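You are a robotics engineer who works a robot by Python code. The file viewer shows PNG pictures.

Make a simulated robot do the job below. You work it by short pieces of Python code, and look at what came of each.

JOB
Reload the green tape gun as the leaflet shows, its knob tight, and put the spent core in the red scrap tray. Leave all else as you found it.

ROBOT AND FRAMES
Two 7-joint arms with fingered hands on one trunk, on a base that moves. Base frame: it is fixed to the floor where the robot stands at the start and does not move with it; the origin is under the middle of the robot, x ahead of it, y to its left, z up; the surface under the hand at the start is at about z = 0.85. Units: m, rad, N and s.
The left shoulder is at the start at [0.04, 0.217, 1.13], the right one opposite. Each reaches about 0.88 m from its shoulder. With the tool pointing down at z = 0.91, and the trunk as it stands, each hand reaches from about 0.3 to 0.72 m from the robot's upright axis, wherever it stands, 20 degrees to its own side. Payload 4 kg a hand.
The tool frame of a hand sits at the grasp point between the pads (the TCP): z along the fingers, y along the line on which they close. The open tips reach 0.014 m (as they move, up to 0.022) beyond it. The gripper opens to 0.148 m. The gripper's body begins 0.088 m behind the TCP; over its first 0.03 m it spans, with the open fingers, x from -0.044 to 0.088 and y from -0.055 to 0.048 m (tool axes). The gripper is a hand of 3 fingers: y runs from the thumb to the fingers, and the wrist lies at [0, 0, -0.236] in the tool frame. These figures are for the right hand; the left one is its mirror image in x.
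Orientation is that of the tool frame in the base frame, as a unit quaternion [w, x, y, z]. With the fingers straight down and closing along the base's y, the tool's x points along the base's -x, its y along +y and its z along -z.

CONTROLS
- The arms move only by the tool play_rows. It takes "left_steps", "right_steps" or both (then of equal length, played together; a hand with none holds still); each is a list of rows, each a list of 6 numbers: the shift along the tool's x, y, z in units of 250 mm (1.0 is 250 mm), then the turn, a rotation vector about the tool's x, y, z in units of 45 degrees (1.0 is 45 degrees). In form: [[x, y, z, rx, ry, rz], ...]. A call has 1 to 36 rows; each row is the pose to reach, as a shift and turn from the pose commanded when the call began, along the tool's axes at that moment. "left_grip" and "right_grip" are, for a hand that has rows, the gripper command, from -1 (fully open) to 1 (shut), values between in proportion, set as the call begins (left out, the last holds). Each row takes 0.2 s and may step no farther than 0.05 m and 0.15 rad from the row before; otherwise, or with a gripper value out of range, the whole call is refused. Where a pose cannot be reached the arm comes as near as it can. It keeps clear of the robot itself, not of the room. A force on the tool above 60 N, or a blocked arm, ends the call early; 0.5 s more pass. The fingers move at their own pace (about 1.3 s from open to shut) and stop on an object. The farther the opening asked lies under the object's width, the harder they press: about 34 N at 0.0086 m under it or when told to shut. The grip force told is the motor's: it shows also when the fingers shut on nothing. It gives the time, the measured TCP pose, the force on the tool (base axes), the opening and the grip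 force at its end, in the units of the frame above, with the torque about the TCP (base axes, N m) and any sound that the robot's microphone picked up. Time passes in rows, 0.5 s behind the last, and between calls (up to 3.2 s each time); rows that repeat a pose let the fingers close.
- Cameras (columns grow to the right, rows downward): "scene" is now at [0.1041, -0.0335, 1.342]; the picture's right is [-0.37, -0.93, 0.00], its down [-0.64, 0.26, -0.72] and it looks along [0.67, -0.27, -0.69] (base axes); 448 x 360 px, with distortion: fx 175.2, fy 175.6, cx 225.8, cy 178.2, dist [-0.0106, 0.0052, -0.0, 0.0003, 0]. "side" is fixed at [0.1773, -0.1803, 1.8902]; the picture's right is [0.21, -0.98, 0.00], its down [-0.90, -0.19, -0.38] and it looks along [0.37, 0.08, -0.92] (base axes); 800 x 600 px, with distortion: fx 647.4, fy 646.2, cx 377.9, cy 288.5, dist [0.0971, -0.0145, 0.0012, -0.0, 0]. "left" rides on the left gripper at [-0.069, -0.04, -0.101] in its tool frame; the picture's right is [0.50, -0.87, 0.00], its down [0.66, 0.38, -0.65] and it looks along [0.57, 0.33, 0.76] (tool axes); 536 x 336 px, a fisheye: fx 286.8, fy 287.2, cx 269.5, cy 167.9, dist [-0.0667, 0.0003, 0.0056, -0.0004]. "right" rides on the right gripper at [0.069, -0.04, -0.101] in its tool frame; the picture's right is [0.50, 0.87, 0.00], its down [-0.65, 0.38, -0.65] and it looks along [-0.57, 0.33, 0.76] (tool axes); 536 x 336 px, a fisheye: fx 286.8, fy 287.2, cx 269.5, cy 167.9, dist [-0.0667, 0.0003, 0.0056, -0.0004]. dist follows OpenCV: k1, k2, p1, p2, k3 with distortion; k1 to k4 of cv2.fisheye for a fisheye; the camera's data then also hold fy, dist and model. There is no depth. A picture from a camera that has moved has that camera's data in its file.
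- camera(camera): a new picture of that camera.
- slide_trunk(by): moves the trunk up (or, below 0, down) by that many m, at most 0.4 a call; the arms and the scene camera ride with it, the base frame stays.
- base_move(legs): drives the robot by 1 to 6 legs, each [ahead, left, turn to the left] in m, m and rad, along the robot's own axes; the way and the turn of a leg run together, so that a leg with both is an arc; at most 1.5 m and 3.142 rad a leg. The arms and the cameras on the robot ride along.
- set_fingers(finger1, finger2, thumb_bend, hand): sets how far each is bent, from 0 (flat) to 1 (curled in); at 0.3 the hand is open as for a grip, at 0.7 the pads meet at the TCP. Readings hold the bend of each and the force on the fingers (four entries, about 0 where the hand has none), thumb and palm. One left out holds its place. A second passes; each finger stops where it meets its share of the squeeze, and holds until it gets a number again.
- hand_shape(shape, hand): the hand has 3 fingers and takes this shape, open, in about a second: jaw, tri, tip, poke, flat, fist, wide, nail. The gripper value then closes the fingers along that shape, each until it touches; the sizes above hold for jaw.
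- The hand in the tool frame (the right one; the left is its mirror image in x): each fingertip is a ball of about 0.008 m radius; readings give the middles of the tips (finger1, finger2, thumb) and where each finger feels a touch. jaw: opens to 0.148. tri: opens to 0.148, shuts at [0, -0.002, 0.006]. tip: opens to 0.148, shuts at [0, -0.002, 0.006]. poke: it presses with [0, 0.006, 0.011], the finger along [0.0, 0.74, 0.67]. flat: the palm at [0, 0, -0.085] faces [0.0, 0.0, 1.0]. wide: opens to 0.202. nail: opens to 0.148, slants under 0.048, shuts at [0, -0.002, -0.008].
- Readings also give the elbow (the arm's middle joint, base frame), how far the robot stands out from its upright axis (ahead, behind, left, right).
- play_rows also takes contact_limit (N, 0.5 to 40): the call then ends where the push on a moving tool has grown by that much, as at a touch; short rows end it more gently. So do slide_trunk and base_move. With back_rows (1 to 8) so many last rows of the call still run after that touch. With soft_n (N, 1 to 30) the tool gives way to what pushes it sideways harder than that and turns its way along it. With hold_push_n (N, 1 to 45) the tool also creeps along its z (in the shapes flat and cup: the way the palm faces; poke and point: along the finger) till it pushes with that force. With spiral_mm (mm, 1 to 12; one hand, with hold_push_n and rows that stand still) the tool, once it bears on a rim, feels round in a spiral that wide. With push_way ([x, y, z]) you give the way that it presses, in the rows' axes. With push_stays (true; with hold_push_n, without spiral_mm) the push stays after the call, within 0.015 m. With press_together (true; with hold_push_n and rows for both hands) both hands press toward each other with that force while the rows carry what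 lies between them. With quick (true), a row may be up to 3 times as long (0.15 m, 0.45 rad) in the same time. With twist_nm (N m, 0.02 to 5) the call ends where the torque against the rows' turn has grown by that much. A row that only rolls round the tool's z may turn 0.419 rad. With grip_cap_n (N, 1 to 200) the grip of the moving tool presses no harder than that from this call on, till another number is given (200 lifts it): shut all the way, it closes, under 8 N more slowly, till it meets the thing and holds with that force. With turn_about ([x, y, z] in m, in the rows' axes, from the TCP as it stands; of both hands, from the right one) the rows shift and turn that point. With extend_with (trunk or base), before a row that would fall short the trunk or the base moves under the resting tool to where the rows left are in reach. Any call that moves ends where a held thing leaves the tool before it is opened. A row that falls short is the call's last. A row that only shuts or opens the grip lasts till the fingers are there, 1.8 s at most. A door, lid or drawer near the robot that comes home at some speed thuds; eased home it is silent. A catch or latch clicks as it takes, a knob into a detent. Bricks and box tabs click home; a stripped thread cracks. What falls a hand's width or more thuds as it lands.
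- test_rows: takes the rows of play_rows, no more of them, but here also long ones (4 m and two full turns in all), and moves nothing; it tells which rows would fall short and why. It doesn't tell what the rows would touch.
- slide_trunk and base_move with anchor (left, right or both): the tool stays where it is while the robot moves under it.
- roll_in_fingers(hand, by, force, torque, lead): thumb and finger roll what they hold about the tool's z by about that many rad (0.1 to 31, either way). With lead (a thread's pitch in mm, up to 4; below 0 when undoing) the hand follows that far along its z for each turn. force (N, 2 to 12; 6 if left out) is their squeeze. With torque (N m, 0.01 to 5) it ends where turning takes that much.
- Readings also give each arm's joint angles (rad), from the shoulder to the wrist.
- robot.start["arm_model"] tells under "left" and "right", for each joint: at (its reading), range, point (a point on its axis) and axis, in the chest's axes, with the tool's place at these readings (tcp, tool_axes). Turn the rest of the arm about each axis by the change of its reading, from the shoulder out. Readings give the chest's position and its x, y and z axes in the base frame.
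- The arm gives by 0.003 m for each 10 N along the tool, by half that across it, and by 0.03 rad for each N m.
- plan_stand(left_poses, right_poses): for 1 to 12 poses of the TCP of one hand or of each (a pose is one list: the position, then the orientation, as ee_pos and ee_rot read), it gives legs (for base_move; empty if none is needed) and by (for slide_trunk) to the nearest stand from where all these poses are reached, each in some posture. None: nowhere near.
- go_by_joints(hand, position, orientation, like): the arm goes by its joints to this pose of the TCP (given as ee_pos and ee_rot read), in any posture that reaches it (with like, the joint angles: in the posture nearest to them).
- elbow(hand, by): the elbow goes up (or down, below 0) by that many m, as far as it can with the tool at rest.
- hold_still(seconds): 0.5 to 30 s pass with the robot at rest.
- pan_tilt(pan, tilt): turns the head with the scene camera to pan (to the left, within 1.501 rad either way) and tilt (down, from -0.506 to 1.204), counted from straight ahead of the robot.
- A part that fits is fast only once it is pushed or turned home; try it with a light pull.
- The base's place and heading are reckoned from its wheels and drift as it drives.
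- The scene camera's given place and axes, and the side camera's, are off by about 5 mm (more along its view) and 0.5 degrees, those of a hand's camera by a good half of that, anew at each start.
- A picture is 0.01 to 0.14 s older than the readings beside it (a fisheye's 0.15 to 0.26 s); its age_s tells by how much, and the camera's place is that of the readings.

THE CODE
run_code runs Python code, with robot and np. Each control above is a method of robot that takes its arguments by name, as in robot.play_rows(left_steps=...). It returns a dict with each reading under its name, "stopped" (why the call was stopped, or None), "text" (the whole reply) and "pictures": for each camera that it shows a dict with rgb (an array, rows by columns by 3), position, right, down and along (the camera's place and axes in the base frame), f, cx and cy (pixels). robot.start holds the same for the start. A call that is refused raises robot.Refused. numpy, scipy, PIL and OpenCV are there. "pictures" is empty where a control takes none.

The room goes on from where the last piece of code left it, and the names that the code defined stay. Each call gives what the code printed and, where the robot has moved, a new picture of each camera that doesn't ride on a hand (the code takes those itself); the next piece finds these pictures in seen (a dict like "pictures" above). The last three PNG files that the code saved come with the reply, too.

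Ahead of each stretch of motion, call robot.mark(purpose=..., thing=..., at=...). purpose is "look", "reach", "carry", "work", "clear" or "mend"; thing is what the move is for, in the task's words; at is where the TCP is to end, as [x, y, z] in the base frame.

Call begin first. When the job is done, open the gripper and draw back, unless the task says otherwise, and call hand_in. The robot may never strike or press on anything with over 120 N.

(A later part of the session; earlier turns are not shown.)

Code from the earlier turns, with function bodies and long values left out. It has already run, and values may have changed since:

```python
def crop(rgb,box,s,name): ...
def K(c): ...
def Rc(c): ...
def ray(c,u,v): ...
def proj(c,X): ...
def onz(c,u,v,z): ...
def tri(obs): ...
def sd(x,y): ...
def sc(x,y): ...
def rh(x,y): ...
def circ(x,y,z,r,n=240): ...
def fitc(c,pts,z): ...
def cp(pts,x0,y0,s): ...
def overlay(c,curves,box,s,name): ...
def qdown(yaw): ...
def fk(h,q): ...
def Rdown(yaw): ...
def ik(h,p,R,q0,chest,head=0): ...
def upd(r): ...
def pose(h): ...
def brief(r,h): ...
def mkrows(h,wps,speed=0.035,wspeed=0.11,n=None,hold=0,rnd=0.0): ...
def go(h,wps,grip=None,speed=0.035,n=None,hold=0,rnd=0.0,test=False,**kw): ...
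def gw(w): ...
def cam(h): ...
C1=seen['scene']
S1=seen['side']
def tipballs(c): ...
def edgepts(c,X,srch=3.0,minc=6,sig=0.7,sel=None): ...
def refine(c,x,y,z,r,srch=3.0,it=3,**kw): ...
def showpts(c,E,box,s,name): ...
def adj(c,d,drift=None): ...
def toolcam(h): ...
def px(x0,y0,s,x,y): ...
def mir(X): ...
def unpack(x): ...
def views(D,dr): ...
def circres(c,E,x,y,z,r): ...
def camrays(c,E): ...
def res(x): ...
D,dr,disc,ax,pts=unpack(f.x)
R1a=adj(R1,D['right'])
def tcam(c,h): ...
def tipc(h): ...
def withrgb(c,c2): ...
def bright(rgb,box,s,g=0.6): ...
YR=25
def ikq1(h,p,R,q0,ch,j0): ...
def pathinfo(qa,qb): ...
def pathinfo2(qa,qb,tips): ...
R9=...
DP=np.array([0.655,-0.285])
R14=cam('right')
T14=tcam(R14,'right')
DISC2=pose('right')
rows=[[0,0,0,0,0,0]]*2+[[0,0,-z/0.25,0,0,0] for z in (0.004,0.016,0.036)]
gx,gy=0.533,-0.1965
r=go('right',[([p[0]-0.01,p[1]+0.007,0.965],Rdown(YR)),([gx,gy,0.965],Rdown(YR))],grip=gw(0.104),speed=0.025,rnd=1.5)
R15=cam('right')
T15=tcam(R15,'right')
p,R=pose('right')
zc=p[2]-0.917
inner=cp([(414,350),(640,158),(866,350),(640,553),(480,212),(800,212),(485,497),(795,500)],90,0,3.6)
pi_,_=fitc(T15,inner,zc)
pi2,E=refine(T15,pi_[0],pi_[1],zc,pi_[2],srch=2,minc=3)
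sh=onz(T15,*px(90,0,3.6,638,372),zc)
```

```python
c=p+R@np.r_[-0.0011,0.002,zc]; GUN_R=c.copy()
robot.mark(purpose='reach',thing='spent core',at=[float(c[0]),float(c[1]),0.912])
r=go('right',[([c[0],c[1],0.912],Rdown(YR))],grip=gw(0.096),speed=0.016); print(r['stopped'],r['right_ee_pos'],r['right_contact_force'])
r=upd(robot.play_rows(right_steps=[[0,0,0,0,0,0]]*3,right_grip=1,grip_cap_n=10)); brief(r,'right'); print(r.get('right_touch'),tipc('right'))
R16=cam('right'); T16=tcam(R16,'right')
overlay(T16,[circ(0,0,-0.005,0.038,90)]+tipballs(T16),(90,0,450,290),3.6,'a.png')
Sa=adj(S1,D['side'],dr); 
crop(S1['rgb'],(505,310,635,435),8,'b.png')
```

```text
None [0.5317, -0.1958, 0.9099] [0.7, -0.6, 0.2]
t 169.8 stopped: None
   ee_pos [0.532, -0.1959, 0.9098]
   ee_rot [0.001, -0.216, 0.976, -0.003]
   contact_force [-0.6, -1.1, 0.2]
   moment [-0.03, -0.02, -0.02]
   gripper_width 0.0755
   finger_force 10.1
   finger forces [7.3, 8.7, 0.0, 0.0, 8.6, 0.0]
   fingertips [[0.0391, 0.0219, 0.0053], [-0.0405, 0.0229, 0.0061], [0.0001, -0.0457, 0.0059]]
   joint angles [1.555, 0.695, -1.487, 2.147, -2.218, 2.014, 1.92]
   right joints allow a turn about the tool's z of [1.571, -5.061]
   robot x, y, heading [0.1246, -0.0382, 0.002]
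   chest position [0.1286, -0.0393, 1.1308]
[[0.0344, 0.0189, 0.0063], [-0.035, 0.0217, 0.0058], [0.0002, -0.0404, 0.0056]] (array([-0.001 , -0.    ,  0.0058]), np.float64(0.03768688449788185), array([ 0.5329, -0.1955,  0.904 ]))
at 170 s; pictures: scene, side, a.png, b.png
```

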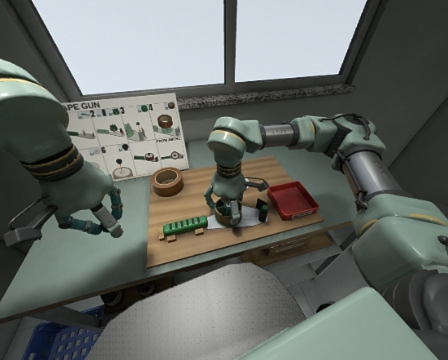

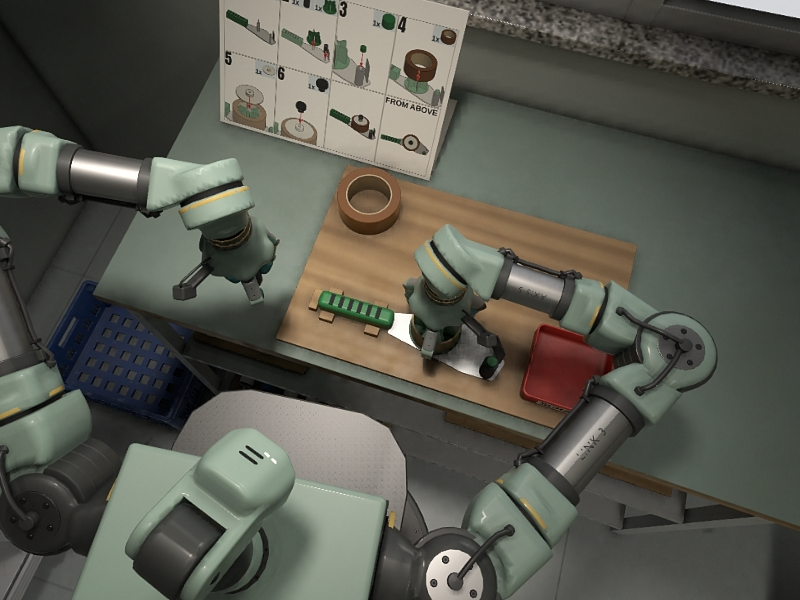

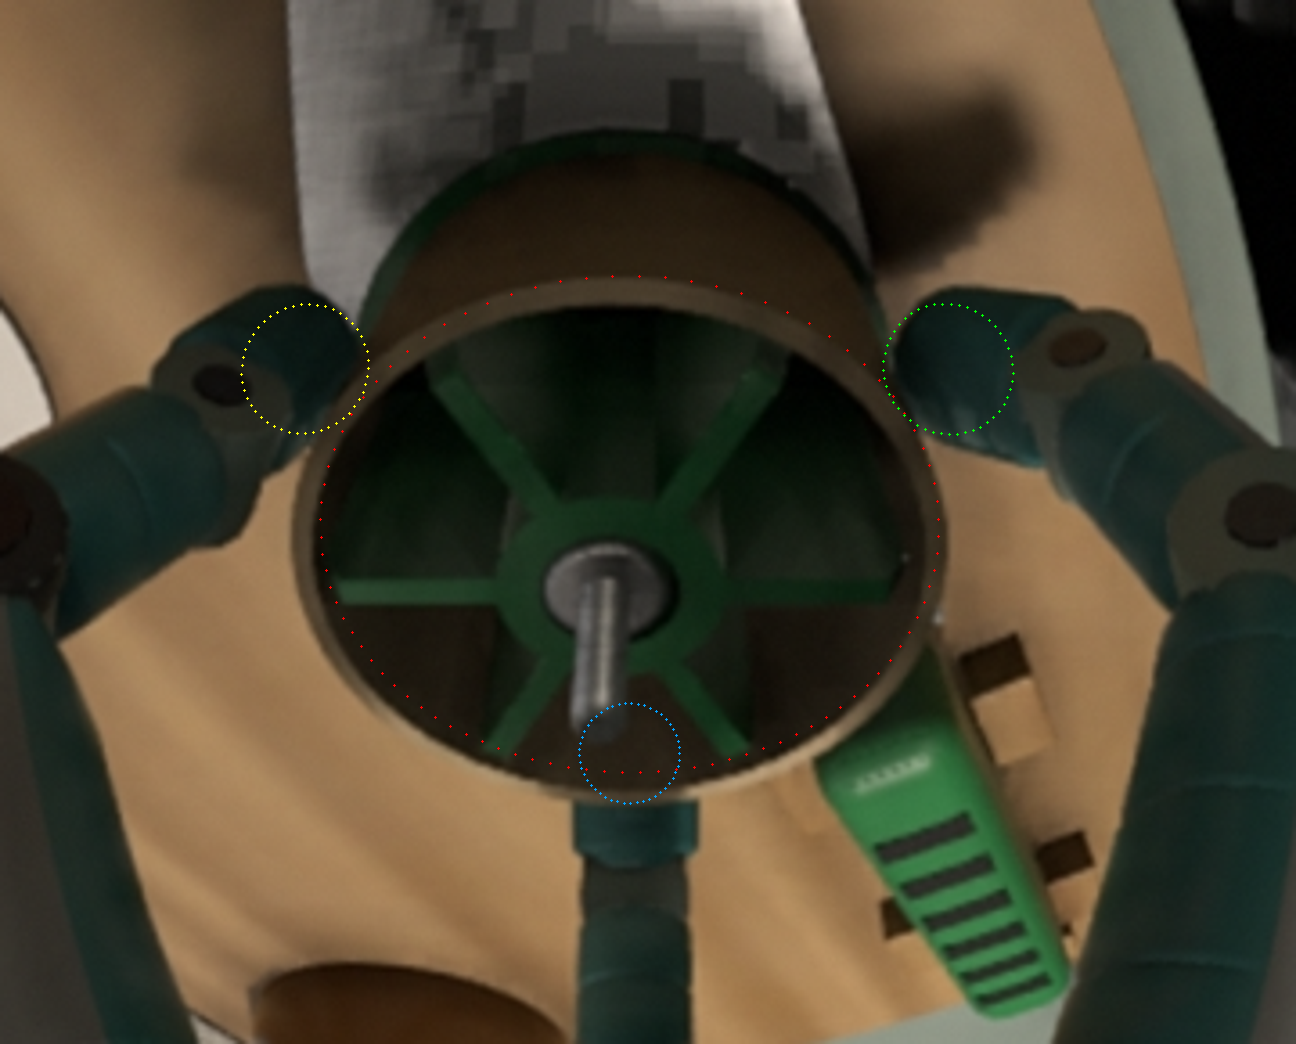

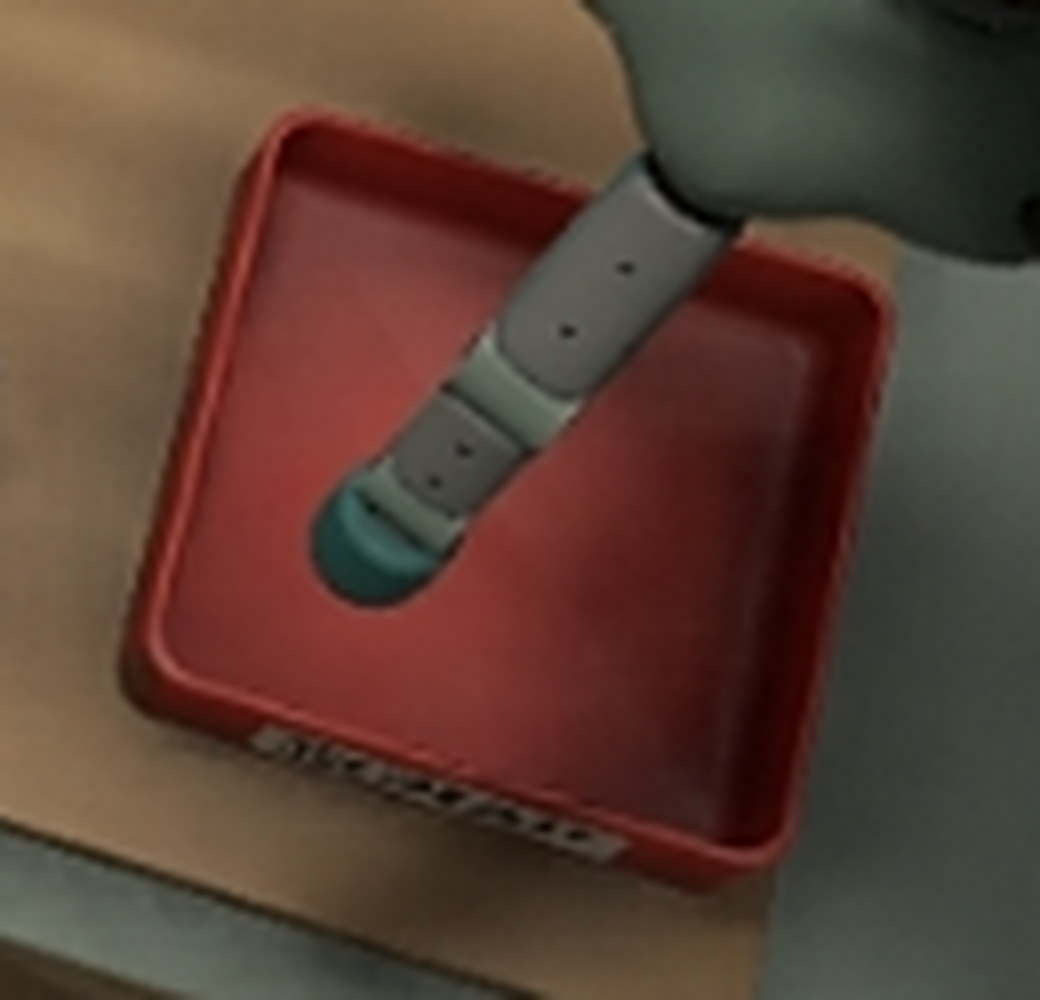

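```python
tr=[onz(Sa,*px(505,310,8,x,y),0.892) for x,y in [(280,108),(893,283),(775,875),(143,668)]]; print(np.array(tr)); TRAY=np.mean(tr,0); print(TRAY)
CORE0=pose('right'); p,R=CORE0
robot.mark(purpose='carry',thing='spent core (to the red scrap tray)',at=[float(TRAY[0]),float(TRAY[1]),0.905])
r=upd(robot.play_rows(right_steps=[[0,0,-z/0.25,0,0,0] for z in (0.003,0.008,0.013,0.018,0.023,0.028)],contact_limit=5)); brief(r,'right')
R17=cam('right'); T17=tcam(R17,'right')
overlay(T17,[circ(0,0,-0.005,0.038,90)],(90,0,450,290),3.6,'a.png')
L17=cam('left'); crop(L17['rgb'],(0,130,140,260),7,'b.png')
```

```text
[[ 0.5708 -0.3589  0.892 ]
 [ 0.5597 -0.4809  0.892 ]
 [ 0.4361 -0.4673  0.892 ]
 [ 0.4498 -0.3463  0.892 ]]
[ 0.5041 -0.4134  0.892 ]
t 171.5 stopped: None
   ee_pos [0.5315, -0.1956, 0.9371]
   ee_rot [-0.003, -0.216, 0.976, 0.0]
   contact_force [1.6, -0.7, -0.8]
   moment [-0.01, -0.03, 0.03]
   gripper_width 0.0757
   finger_force 9.8
   finger forces [7.6, 8.7, 0.0, 0.0, 9.3, 0.0]
   fingertips [[0.0381, 0.022, 0.006], [-0.0405, 0.0229, 0.0061], [0.0001, -0.0457, 0.0059]]
   joint angles [1.609, 0.691, -1.461, 2.131, -2.166, 2.056, 1.894]
   right joints allow a turn about the tool's z of [1.571, -5.061]
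   robot x, y, heading [0.1246, -0.0382, 0.002]
   chest position [0.1287, -0.0394, 1.1308]
at 172 s; pictures: scene, side, a.png, b.png
```

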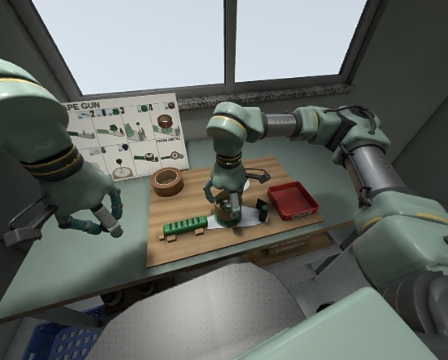

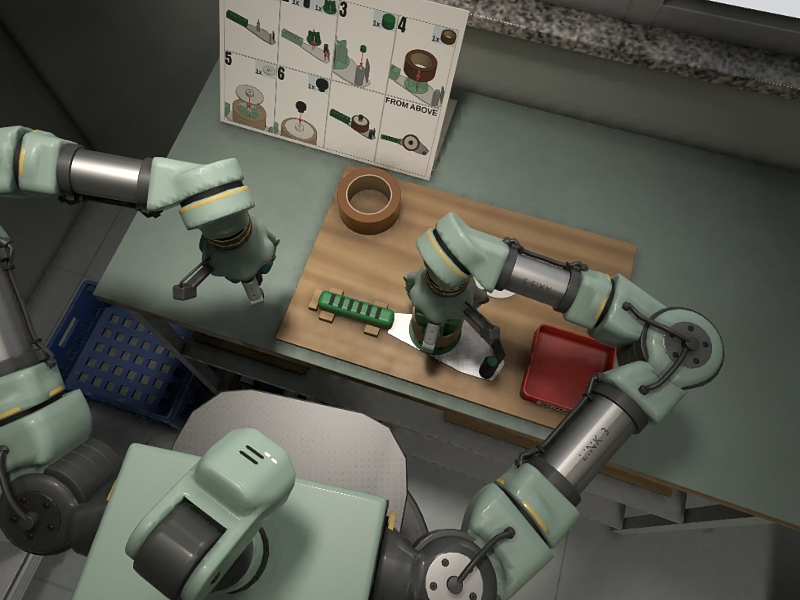

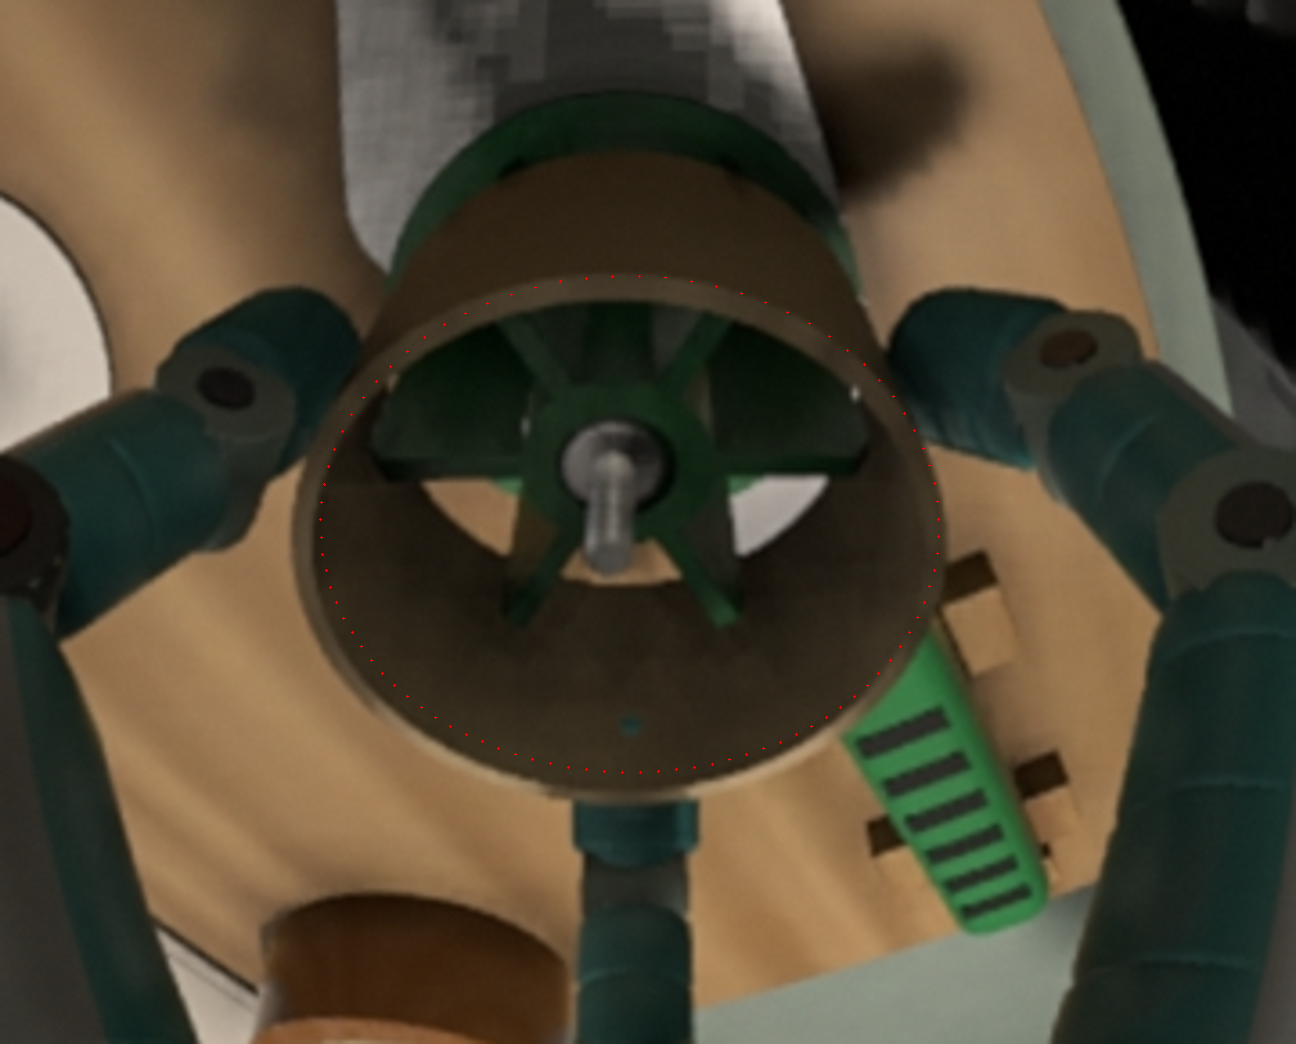

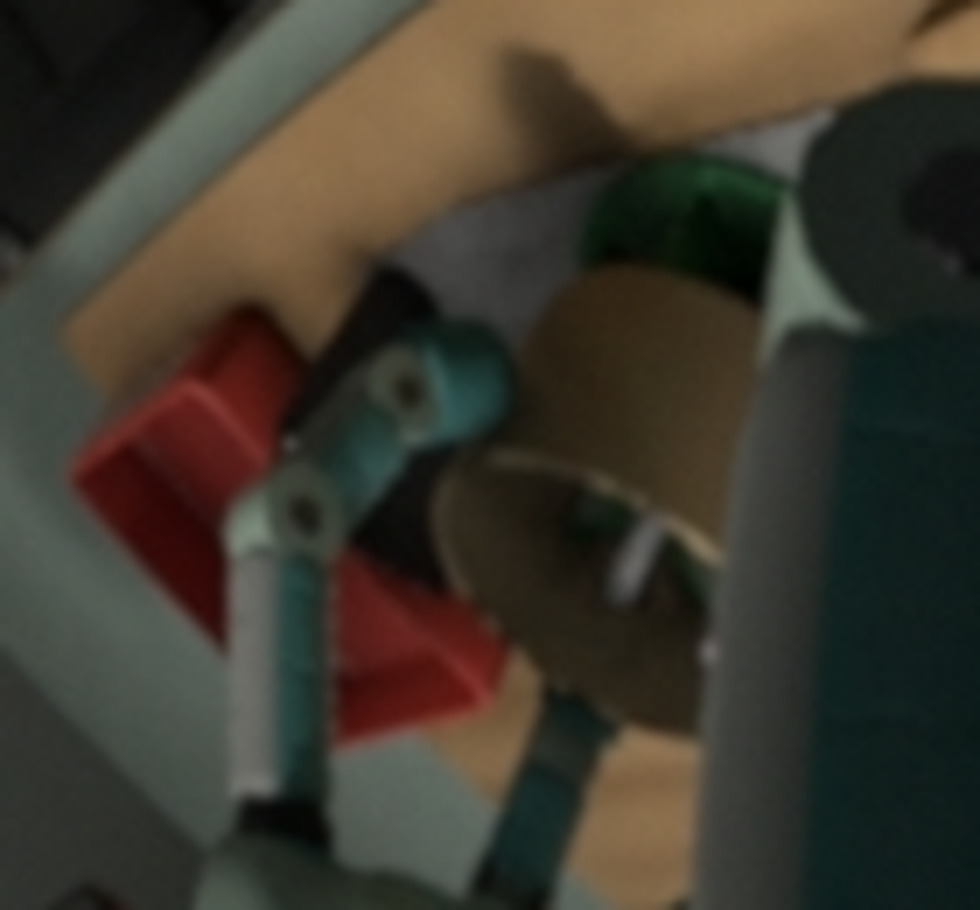

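```python
p,R=pose('right'); tx,ty=TRAY[0]+0.003,TRAY[1]
r=go('right',[([p[0],p[1],1.005],Rdown(YR)),([tx,ty,1.0],Rdown(YR)),([tx,ty,0.922],Rdown(YR))],speed=0.028,rnd=1.0); print(r['stopped'],r['right_ee_pos'],r['right_finger_force'],r['right_contact_force'])
r=go('right',[([tx,ty,0.897],Rdown(YR))],speed=0.004,contact_limit=2.5); brief(r,'right')
R18=cam('right'); crop(R18['rgb'],(0,0,536,336),2.5,'a.png')
```

```text
None [0.5065, -0.4146, 0.9209] 9.8 [-0.1, 0.4, -0.8]
t 177.6 stopped: stopped in row 8 (right hand): the force on the tool changed by as much as was asked; the commanded pose now lies on the row's line, as far along as the tool got
   ee_pos [0.5078, -0.4128, 0.9073]
   ee_rot [0.0, -0.218, 0.976, -0.001]
   contact_force [0.8, 0.6, 0.8]
   moment [0.0, -0.01, 0.0]
   gripper_width 0.0757
   finger_force 10.0
   finger forces [7.9, 9.2, 0.1, 0.0, 9.6, 0.0]
   fingertips [[0.0381, 0.022, 0.006], [-0.0405, 0.0229, 0.0061], [-0.0002, -0.0467, 0.0063]]
   joint angles [1.62, 1.286, -1.581, 2.124, -2.175, 1.943, 1.342]
   right joints allow a turn about the tool's z of [1.745, -4.363]
   robot x, y, heading [0.1246, -0.0382, 0.002]
   chest position [0.1279, -0.0416, 1.1304]
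   stopped in row 8 (right hand) the force on the tool changed by as much as was asked; the commanded pose now lies on the row's line, as far along as the tool got
at 178 s; pictures: scene, side, a.png
```

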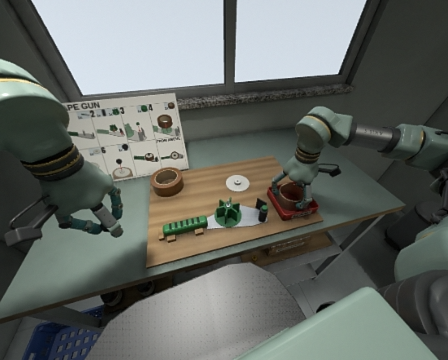

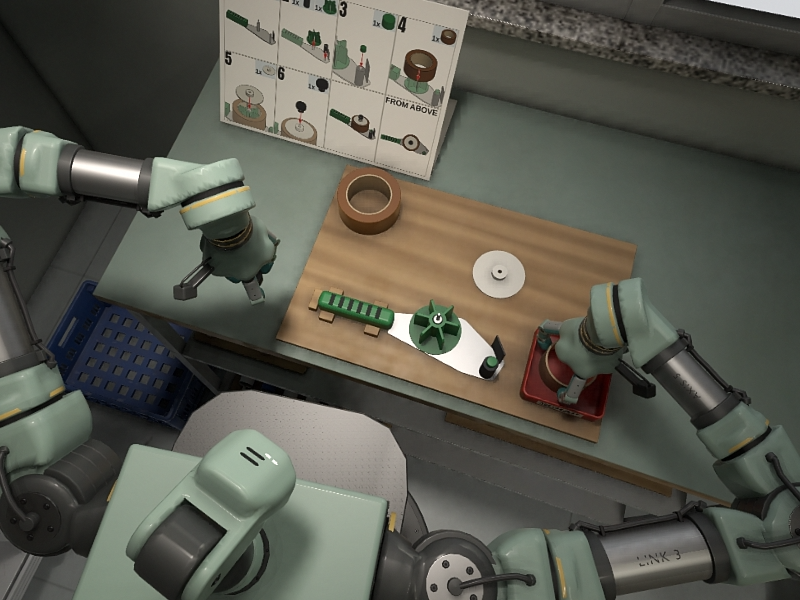

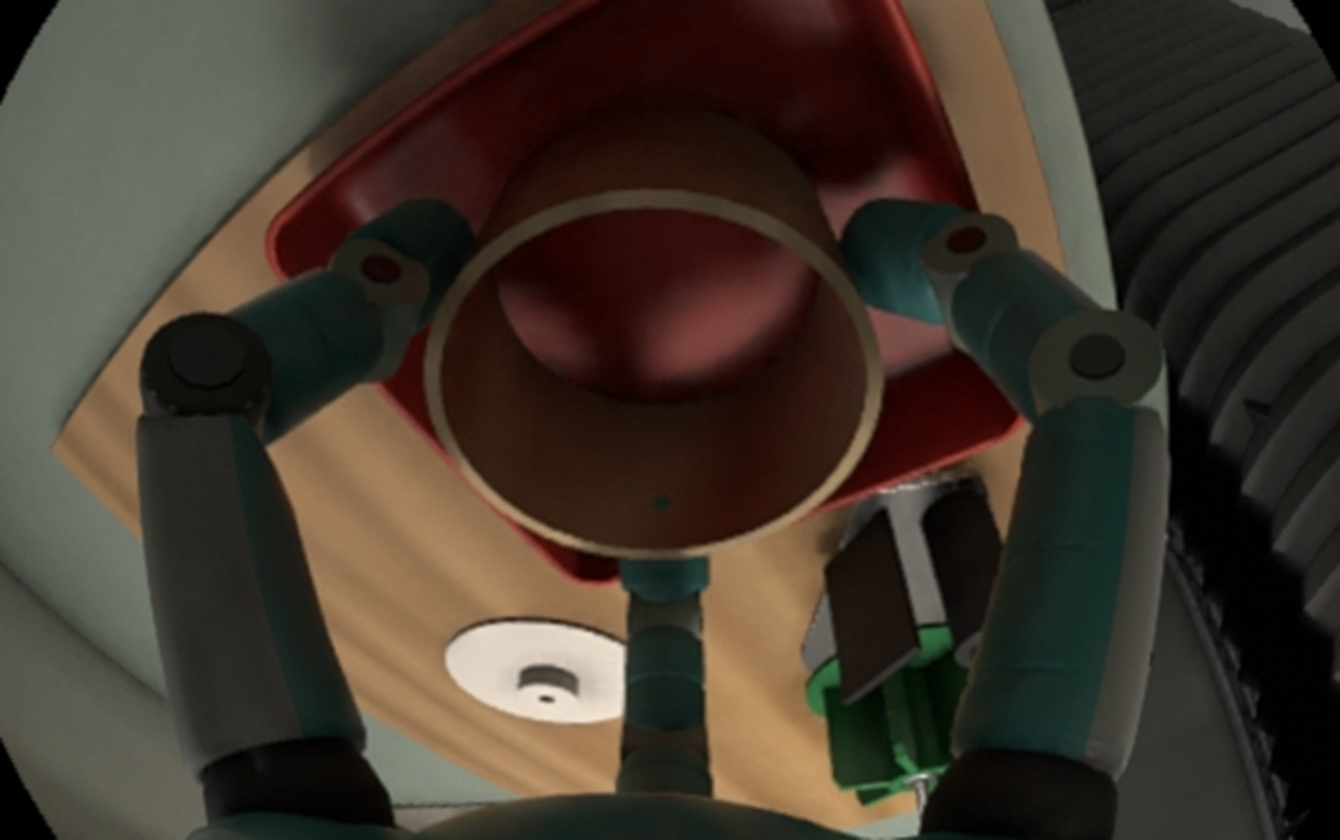

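```python
R9a=adj(R9,D['right'])
for nm,c in (('S',Sa),('R9',R9a),('R1',R1a),('C1',adj(C1,D['scene']))):
    for z in (0.906,0.909,0.912):
        try:
            pp,E=refine(c,0.742,-0.038,z,0.056,srch=3,minc=3); print(nm,z,pp,len(E))
        except Exception as ex: print(nm,ex)
pS,_=refine(Sa,0.742,-0.038,0.909,0.056,srch=3,minc=3)
overlay(R9a,[circ(pS[0],pS[1],0.909,0.056,90),circ(pS[0],pS[1],0.861,0.056,90),circ(pS[0],pS[1],0.909,0.038,90)],(170,170,270,250),9,'a.png')
rx,ry=pS[:2]
go('right',[([tx,ty,0.975],Rdown(YR)),([rx,ry,0.97],Rdown(YR)),([rx,ry,0.893],Rdown(YR))],test=True)
```

```text
S 0.906 [ 0.7423 -0.0359  0.056 ] 51
S 0.909 [ 0.7406 -0.0363  0.0558] 51
S 0.912 [ 0.7406 -0.0353  0.0573] 46
R9 0.906 [ 0.7443 -0.0312  0.0564] 74
R9 0.909 [ 0.7414 -0.0338  0.0559] 74
R9 0.912 [ 0.7384 -0.0364  0.0554] 74
R1 0.906 [ 0.7434 -0.0309  0.0568] 52
R1 0.909 [ 0.7398 -0.0355  0.0561] 53
R1 0.912 [ 0.7363 -0.0401  0.0555] 53
C1 0.906 [ 0.7455 -0.0358  0.0563] 57
C1 0.909 [ 0.7419 -0.036   0.056 ] 57
C1 0.912 [ 0.7384 -0.0362  0.0556] 57
22 every row is in reach
right fingertips at the last pose, as now bent (base frame): [[0.698, -0.032, 0.888], [0.768, 0.002, 0.888], [0.761, -0.079, 0.888]]
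at 178 s; pictures: scene, side, a.png
```

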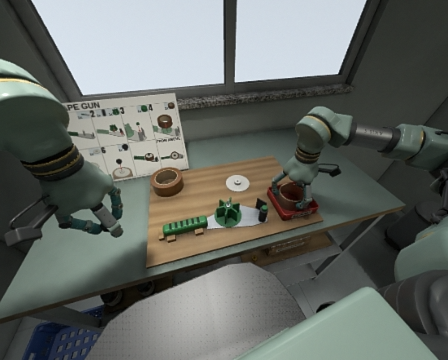

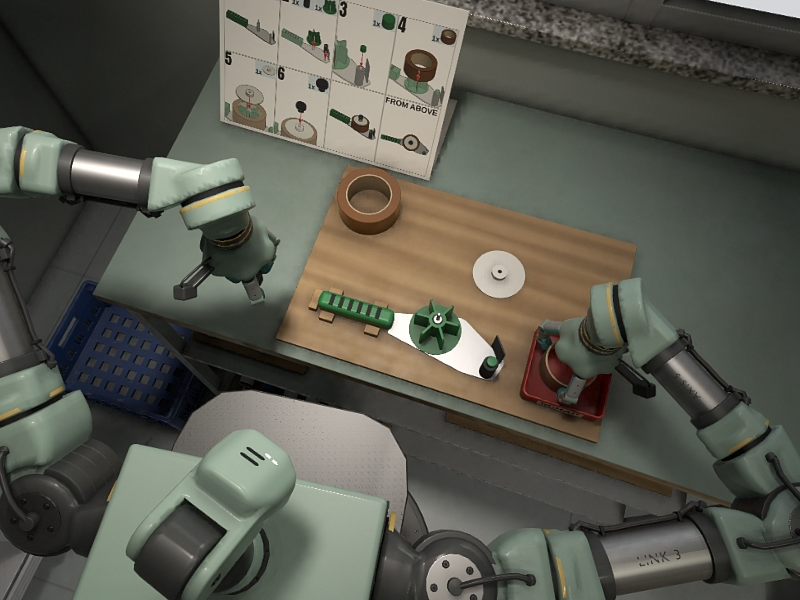

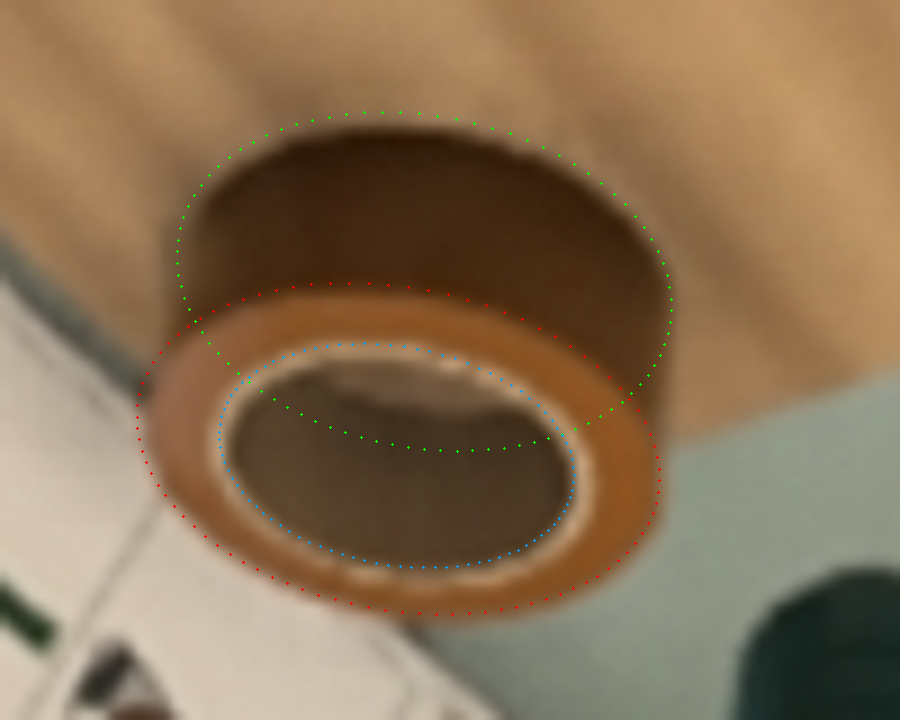

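```python
rx,ry=0.741,-0.0355
p,R=pose('right')
robot.mark(purpose='clear',thing='spent core',at=[float(p[0]),float(p[1]),0.945])
rows=[[0,0,0,0,0,0]]*2+[[0,0,-z/0.25,0,0,0] for z in (0.004,0.016,0.036)]
r=upd(robot.play_rows(right_steps=rows,right_grip=gw(0.094))); print(r['stopped'],r['right_ee_pos'],r['right_gripper_width'],r['right_contact_force'])
robot.mark(purpose='reach',thing='new tape roll',at=[rx,ry,0.893])
r=go('right',[([p[0]+0.03,p[1]+0.03,0.985],Rdown(YR)),([0.66,-0.19,0.985],Rdown(YR)),([rx,ry,0.95],Rdown(YR))],grip=gw(0.136),speed=0.034,rnd=1.5); brief(r,'right')
R19=cam('right'); T19=tcam(R19,'right'); p,R=pose('right'); zc=p[2]-0.909
for dz in (-0.002,0,0.002):
    print(dz,refine(T19,0,0,zc+dz,0.038,srch=4,minc=3)[0],refine(T19,0,0,zc+dz,0.056,srch=4,minc=3)[0])
overlay(T19,[circ(0,0,zc,0.038,90),circ(0,0,zc,0.056,90)]+tipballs(T19),(60,0,480,290),3,'a.png')
```

```text
None [0.5053, -0.4125, 0.9429] 0.0934 [0.3, 0.2, 0.7]
t 185.0 stopped: None
   ee_pos [0.7449, -0.0338, 0.9525]
   ee_rot [0.0, -0.217, 0.976, 0.0]
   contact_force [-0.2, -0.7, 0.2]
   moment [-0.01, 0.0, 0.01]
   gripper_width 0.1361
   finger_force 0.1
   finger forces [0.1, 0.1, 0.0, 0.0, 0.0, 0.1]
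   fingertips [[0.0663, 0.0381, 0.0062], [-0.0648, 0.0376, 0.0057], [0.0007, -0.0759, 0.0055]]
   joint angles [1.674, -0.033, -1.567, 0.773, -2.171, 2.011, 1.278]
   right joints allow a turn about the tool's z of [1.92, -4.189]
   robot x, y, heading [0.1246, -0.0382, 0.002]
   chest position [0.1291, -0.0379, 1.1301]
-0.002 [ 0.0018 -0.0008  0.0367] [ 0.0033 -0.0018  0.056 ]
0 [ 0.0009 -0.0003  0.0373] [ 0.0024 -0.002   0.0562]
0.002 [-0.0002  0.0002  0.0376] [ 0.004  -0.0017  0.0572]
at 185 s; pictures: scene, side, a.png
```

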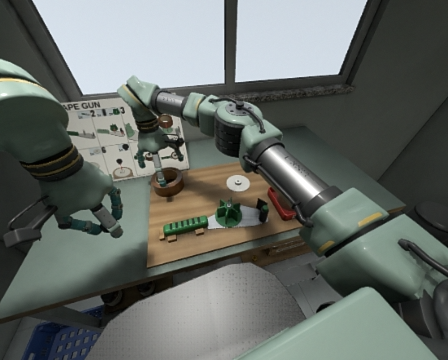

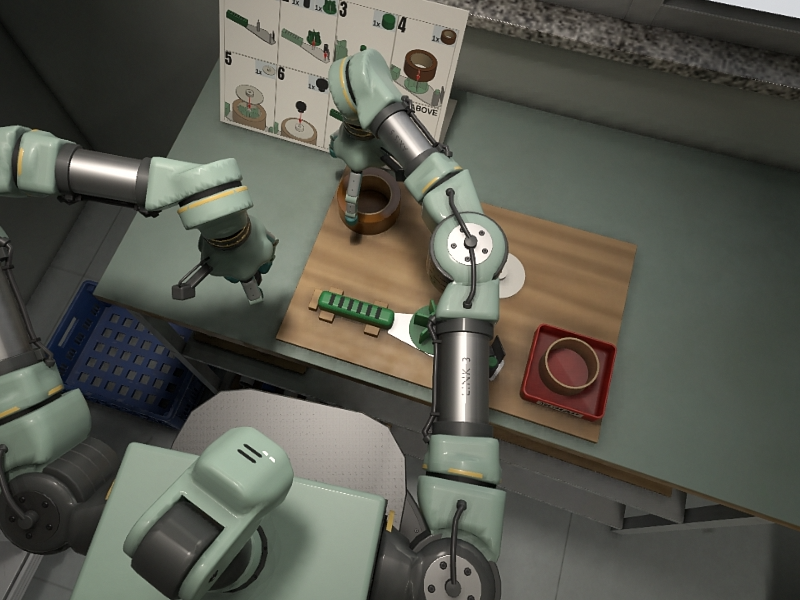

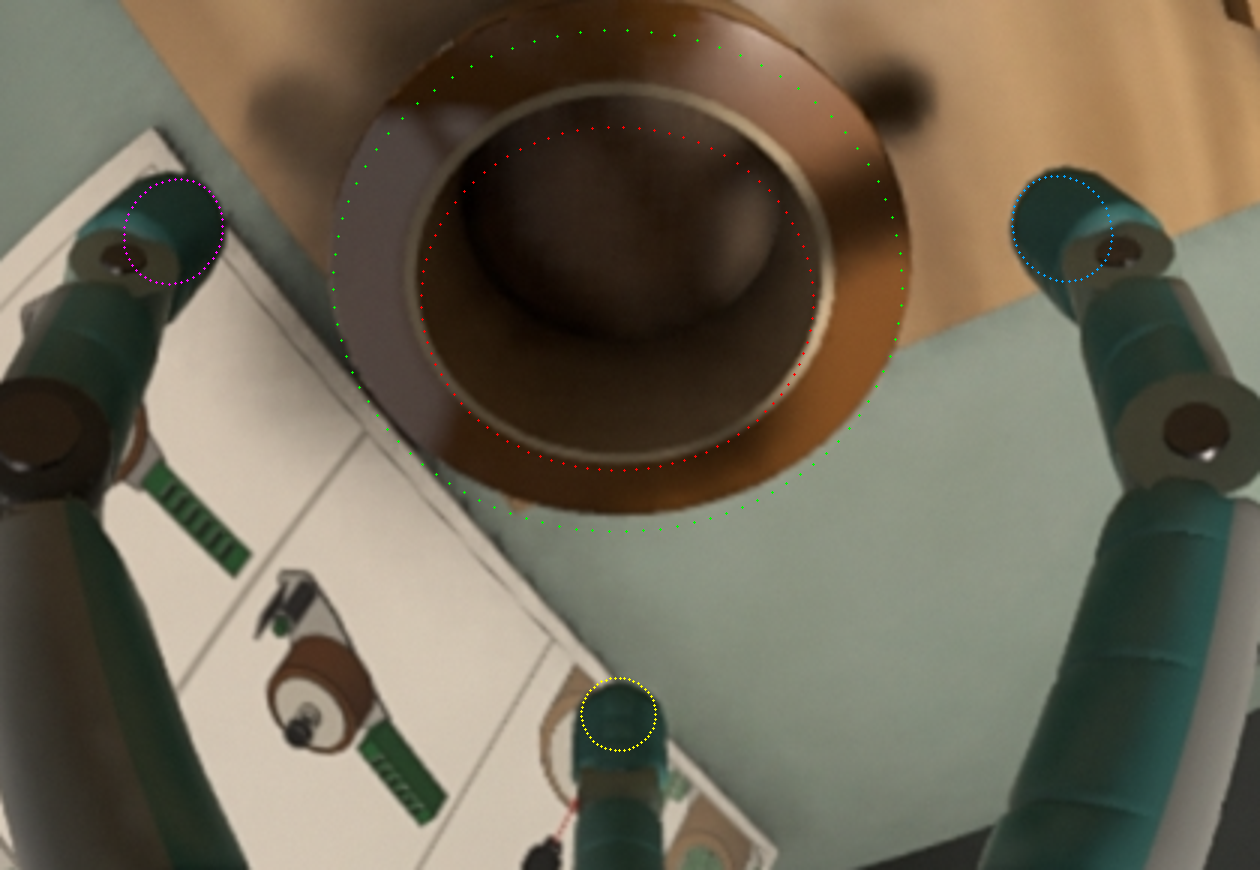

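```python
R19=cam('right'); T19=tcam(R19,'right')
inner=cp([(416,275),(620,96),(822,275),(620,452),(470,152),(770,152),(480,408),(765,403)],60,0,3)
outer=cp([(331,265),(910,265),(620,514),(420,425),(830,432),(850,100),(390,102)],60,0,3)
for dz in (-0.002,0,0.002):
    a=fitc(T19,inner,zc+dz)[0]; b=fitc(T19,outer,zc+dz)[0]
    print(dz,a,refine(T19,*a[:2],zc+dz,a[2],srch=2,minc=3)[0],b,refine(T19,*b[:2],zc+dz,b[2],srch=2,minc=3)[0])
a=refine(T19,*fitc(T19,inner,zc)[0][:2],zc,0.038,srch=2,minc=3)[0]
print(p+R@np.r_[a[:2],zc])
overlay(T19,[circ(*a[:2],zc,0.038,90),circ(*a[:2],zc,0.056,90),circ(*a[:2],zc+0.048,0.038,90)],(60,0,480,290),3,'a.png')
```

```text
-0.002 [ 0.0057 -0.0028  0.0383] [ 0.0056 -0.0028  0.0382] [ 0.007  -0.0028  0.0549] [ 0.0058 -0.0027  0.0556]
0 [ 0.0048 -0.0023  0.0389] [ 0.0048 -0.0023  0.0387] [ 0.0062 -0.0023  0.0557] [ 0.0049 -0.0022  0.0564]
0.002 [ 0.0039 -0.0018  0.0394] [ 0.0039 -0.0018  0.0393] [ 0.0053 -0.0018  0.0564] [ 0.004  -0.0017  0.0572]
[ 0.7416 -0.0379  0.909 ]
at 185 s; pictures: a.png
```

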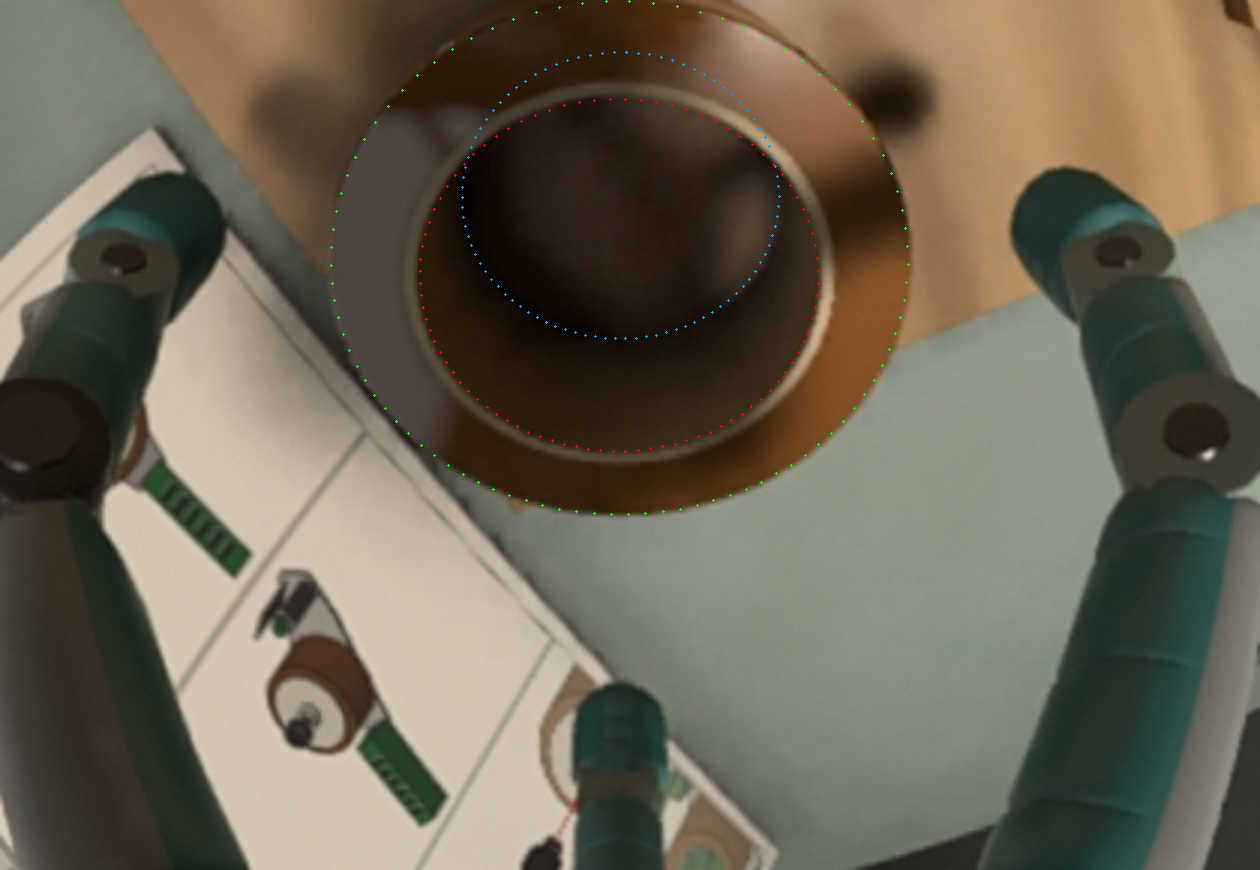

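```python
p,R=pose('right'); c=p+R@np.array([0.0055,-0.0026,0.054])
robot.mark(purpose='reach',thing='new tape roll',at=[float(x) for x in c])
r=go('right',[([c[0],c[1],p[2]-0.022],Rdown(YR)),(c,Rdown(YR))],grip=gw(0.128),speed=0.016); print(r['stopped'],r['right_ee_pos'],r['right_contact_force'])
r=upd(robot.play_rows(right_steps=[[0,0,0,0,0,0]]*3,right_grip=1,grip_cap_n=15)); brief(r,'right'); print(r.get('right_touch'),tipc('right'))
R20=cam('right'); T20=tcam(R20,'right')
overlay(T20,[circ(0,0,-0.012,0.038,90),circ(0,0,-0.012,0.056,90)]+tipballs(T20),(60,0,480,320),3,'a.png')
```

```text
None [0.7394, -0.0399, 0.8959] [-0.3, -0.1, -0.4]
t 188.7 stopped: None
   ee_pos [0.7396, -0.0399, 0.8955]
   ee_rot [0.001, -0.216, 0.976, -0.001]
   contact_force [-0.4, 0.0, 0.8]
   moment [0.0, 0.0, 0.0]
   gripper_width 0.1053
   finger_force 15.3
   finger forces [13.3, 13.0, 0.0, 0.0, 12.6, 0.1]
   fingertips [[0.0518, 0.0308, 0.0053], [-0.0547, 0.0318, 0.0055], [-0.0009, -0.0585, 0.0056]]
   joint angles [1.576, 0.016, -1.562, 0.876, -2.199, 1.918, 1.375]
   right joints allow a turn about the tool's z of [1.92, -4.363]
   robot x, y, heading [0.1246, -0.0382, 0.002]
   chest position [0.129, -0.038, 1.1301]
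[[0.0481, 0.0281, 0.0057], [-0.0491, 0.0284, 0.0056], [0.0003, -0.054, 0.0048]] (array([-0.0017,  0.0022,  0.0055]), np.float64(0.05269182794225196), array([ 0.7403, -0.0372,  0.89  ]))
at 189 s; pictures: scene, side, a.png
```

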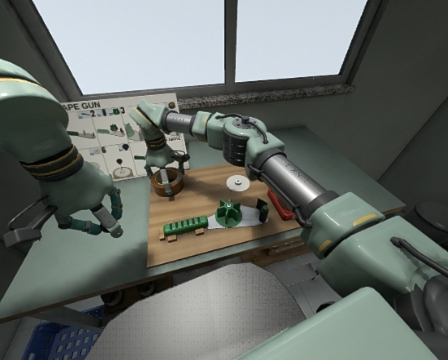

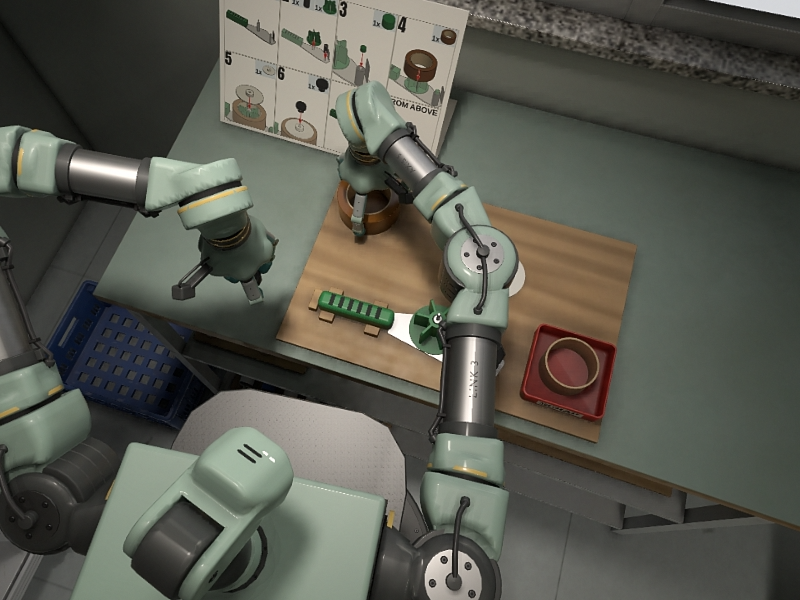

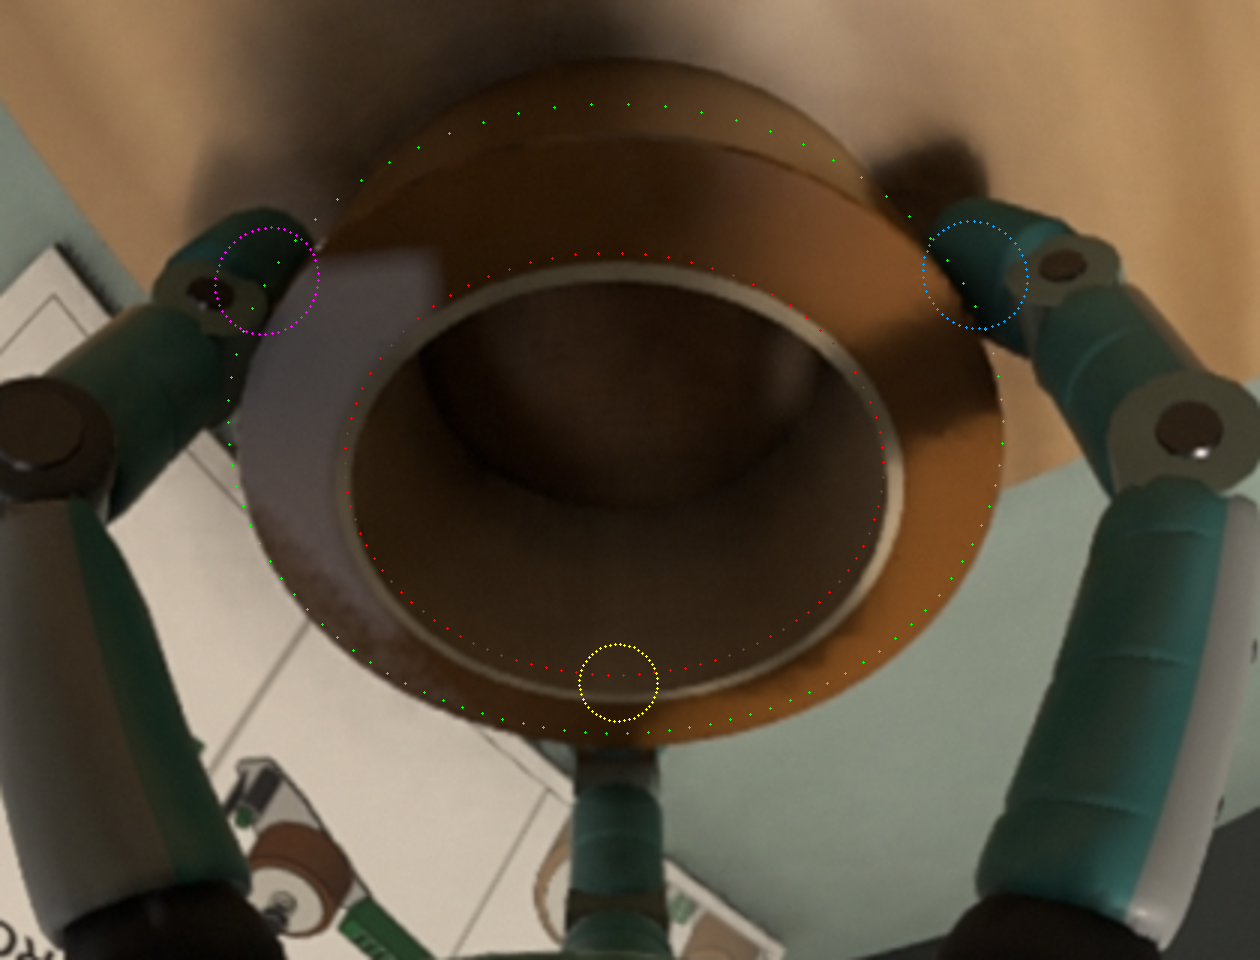

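```python
p,R=pose('right'); ROLL0=(p,R)
off=Rdown(YR)@np.array([-0.002,0.002,0]); G=np.array([0.533,-0.1955])
t=np.r_[G,0]-off
robot.mark(purpose='carry',thing='new tape roll (onto the hub)',at=[float(t[0]),float(t[1]),0.904])
r=go('right',[([p[0]-0.005,p[1]-0.004,0.965],Rdown(YR)),([0.64,-0.115,1.0],Rdown(YR)),([t[0],t[1],1.0],Rdown(YR)),([t[0],t[1],0.962],Rdown(YR))],speed=0.024,rnd=1.0,hold=1); brief(r,'right'); print(tipc('right'))
R21=cam('right'); T21=tcam(R21,'right'); p,R=pose('right')
for z in (-0.015,-0.0135,-0.012):
    inner=cp([(352,480),(620,281),(888,480),(620,692),(420,350),(820,348),(430,635),(810,635)],60,0,3)
    a=fitc(T21,inner,z)[0]; print(z,refine(T21,*a[:2],z,a[2],srch=3,minc=3)[0])
a=refine(T21,*fitc(T21,inner,-0.0135)[0][:2],-0.0135,0.038,srch=3,minc=3)[0]
overlay(T21,[circ(*a[:2],-0.0135,0.038,90),circ(*a[:2],0.0345,0.038,90),circ(*a[:2],p[2]-0.938,0.003,20),circ(*a[:2],p[2]-0.917,0.007,30)],(140,50,400,260),5,'a.png')
```

```text
t 194.1 stopped: None
   ee_pos [0.5309, -0.1969, 0.9635]
   ee_rot [0.001, -0.216, 0.976, 0.0]
   contact_force [-0.7, 0.1, -2.1]
   moment [-0.02, 0.02, -0.03]
   gripper_width 0.1051
   finger_force 15.0
   finger forces [13.2, 13.4, 0.0, 0.0, 11.9, 0.0]
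   fingertips [[0.0518, 0.0308, 0.0053], [-0.0547, 0.0318, 0.0055], [-0.0006, -0.0571, 0.0059]]
   joint angles [1.635, 0.691, -1.403, 2.122, -2.161, 2.135, 1.845]
   right joints allow a turn about the tool's z of [1.571, -4.887]
   robot x, y, heading [0.1246, -0.0382, 0.002]
   chest position [0.1265, -0.0405, 1.1284]
(array([-0.0017,  0.0031,  0.0056]), np.float64(0.05224334142284512), array([ 0.5311, -0.1933,  0.9579]))
-0.015 [-0.0011  0.0021  0.0374]
-0.0135 [-0.0023  0.0028  0.038 ]
-0.012 [-0.0035  0.0034  0.0387]
at 194 s; pictures: scene, side, a.png
```

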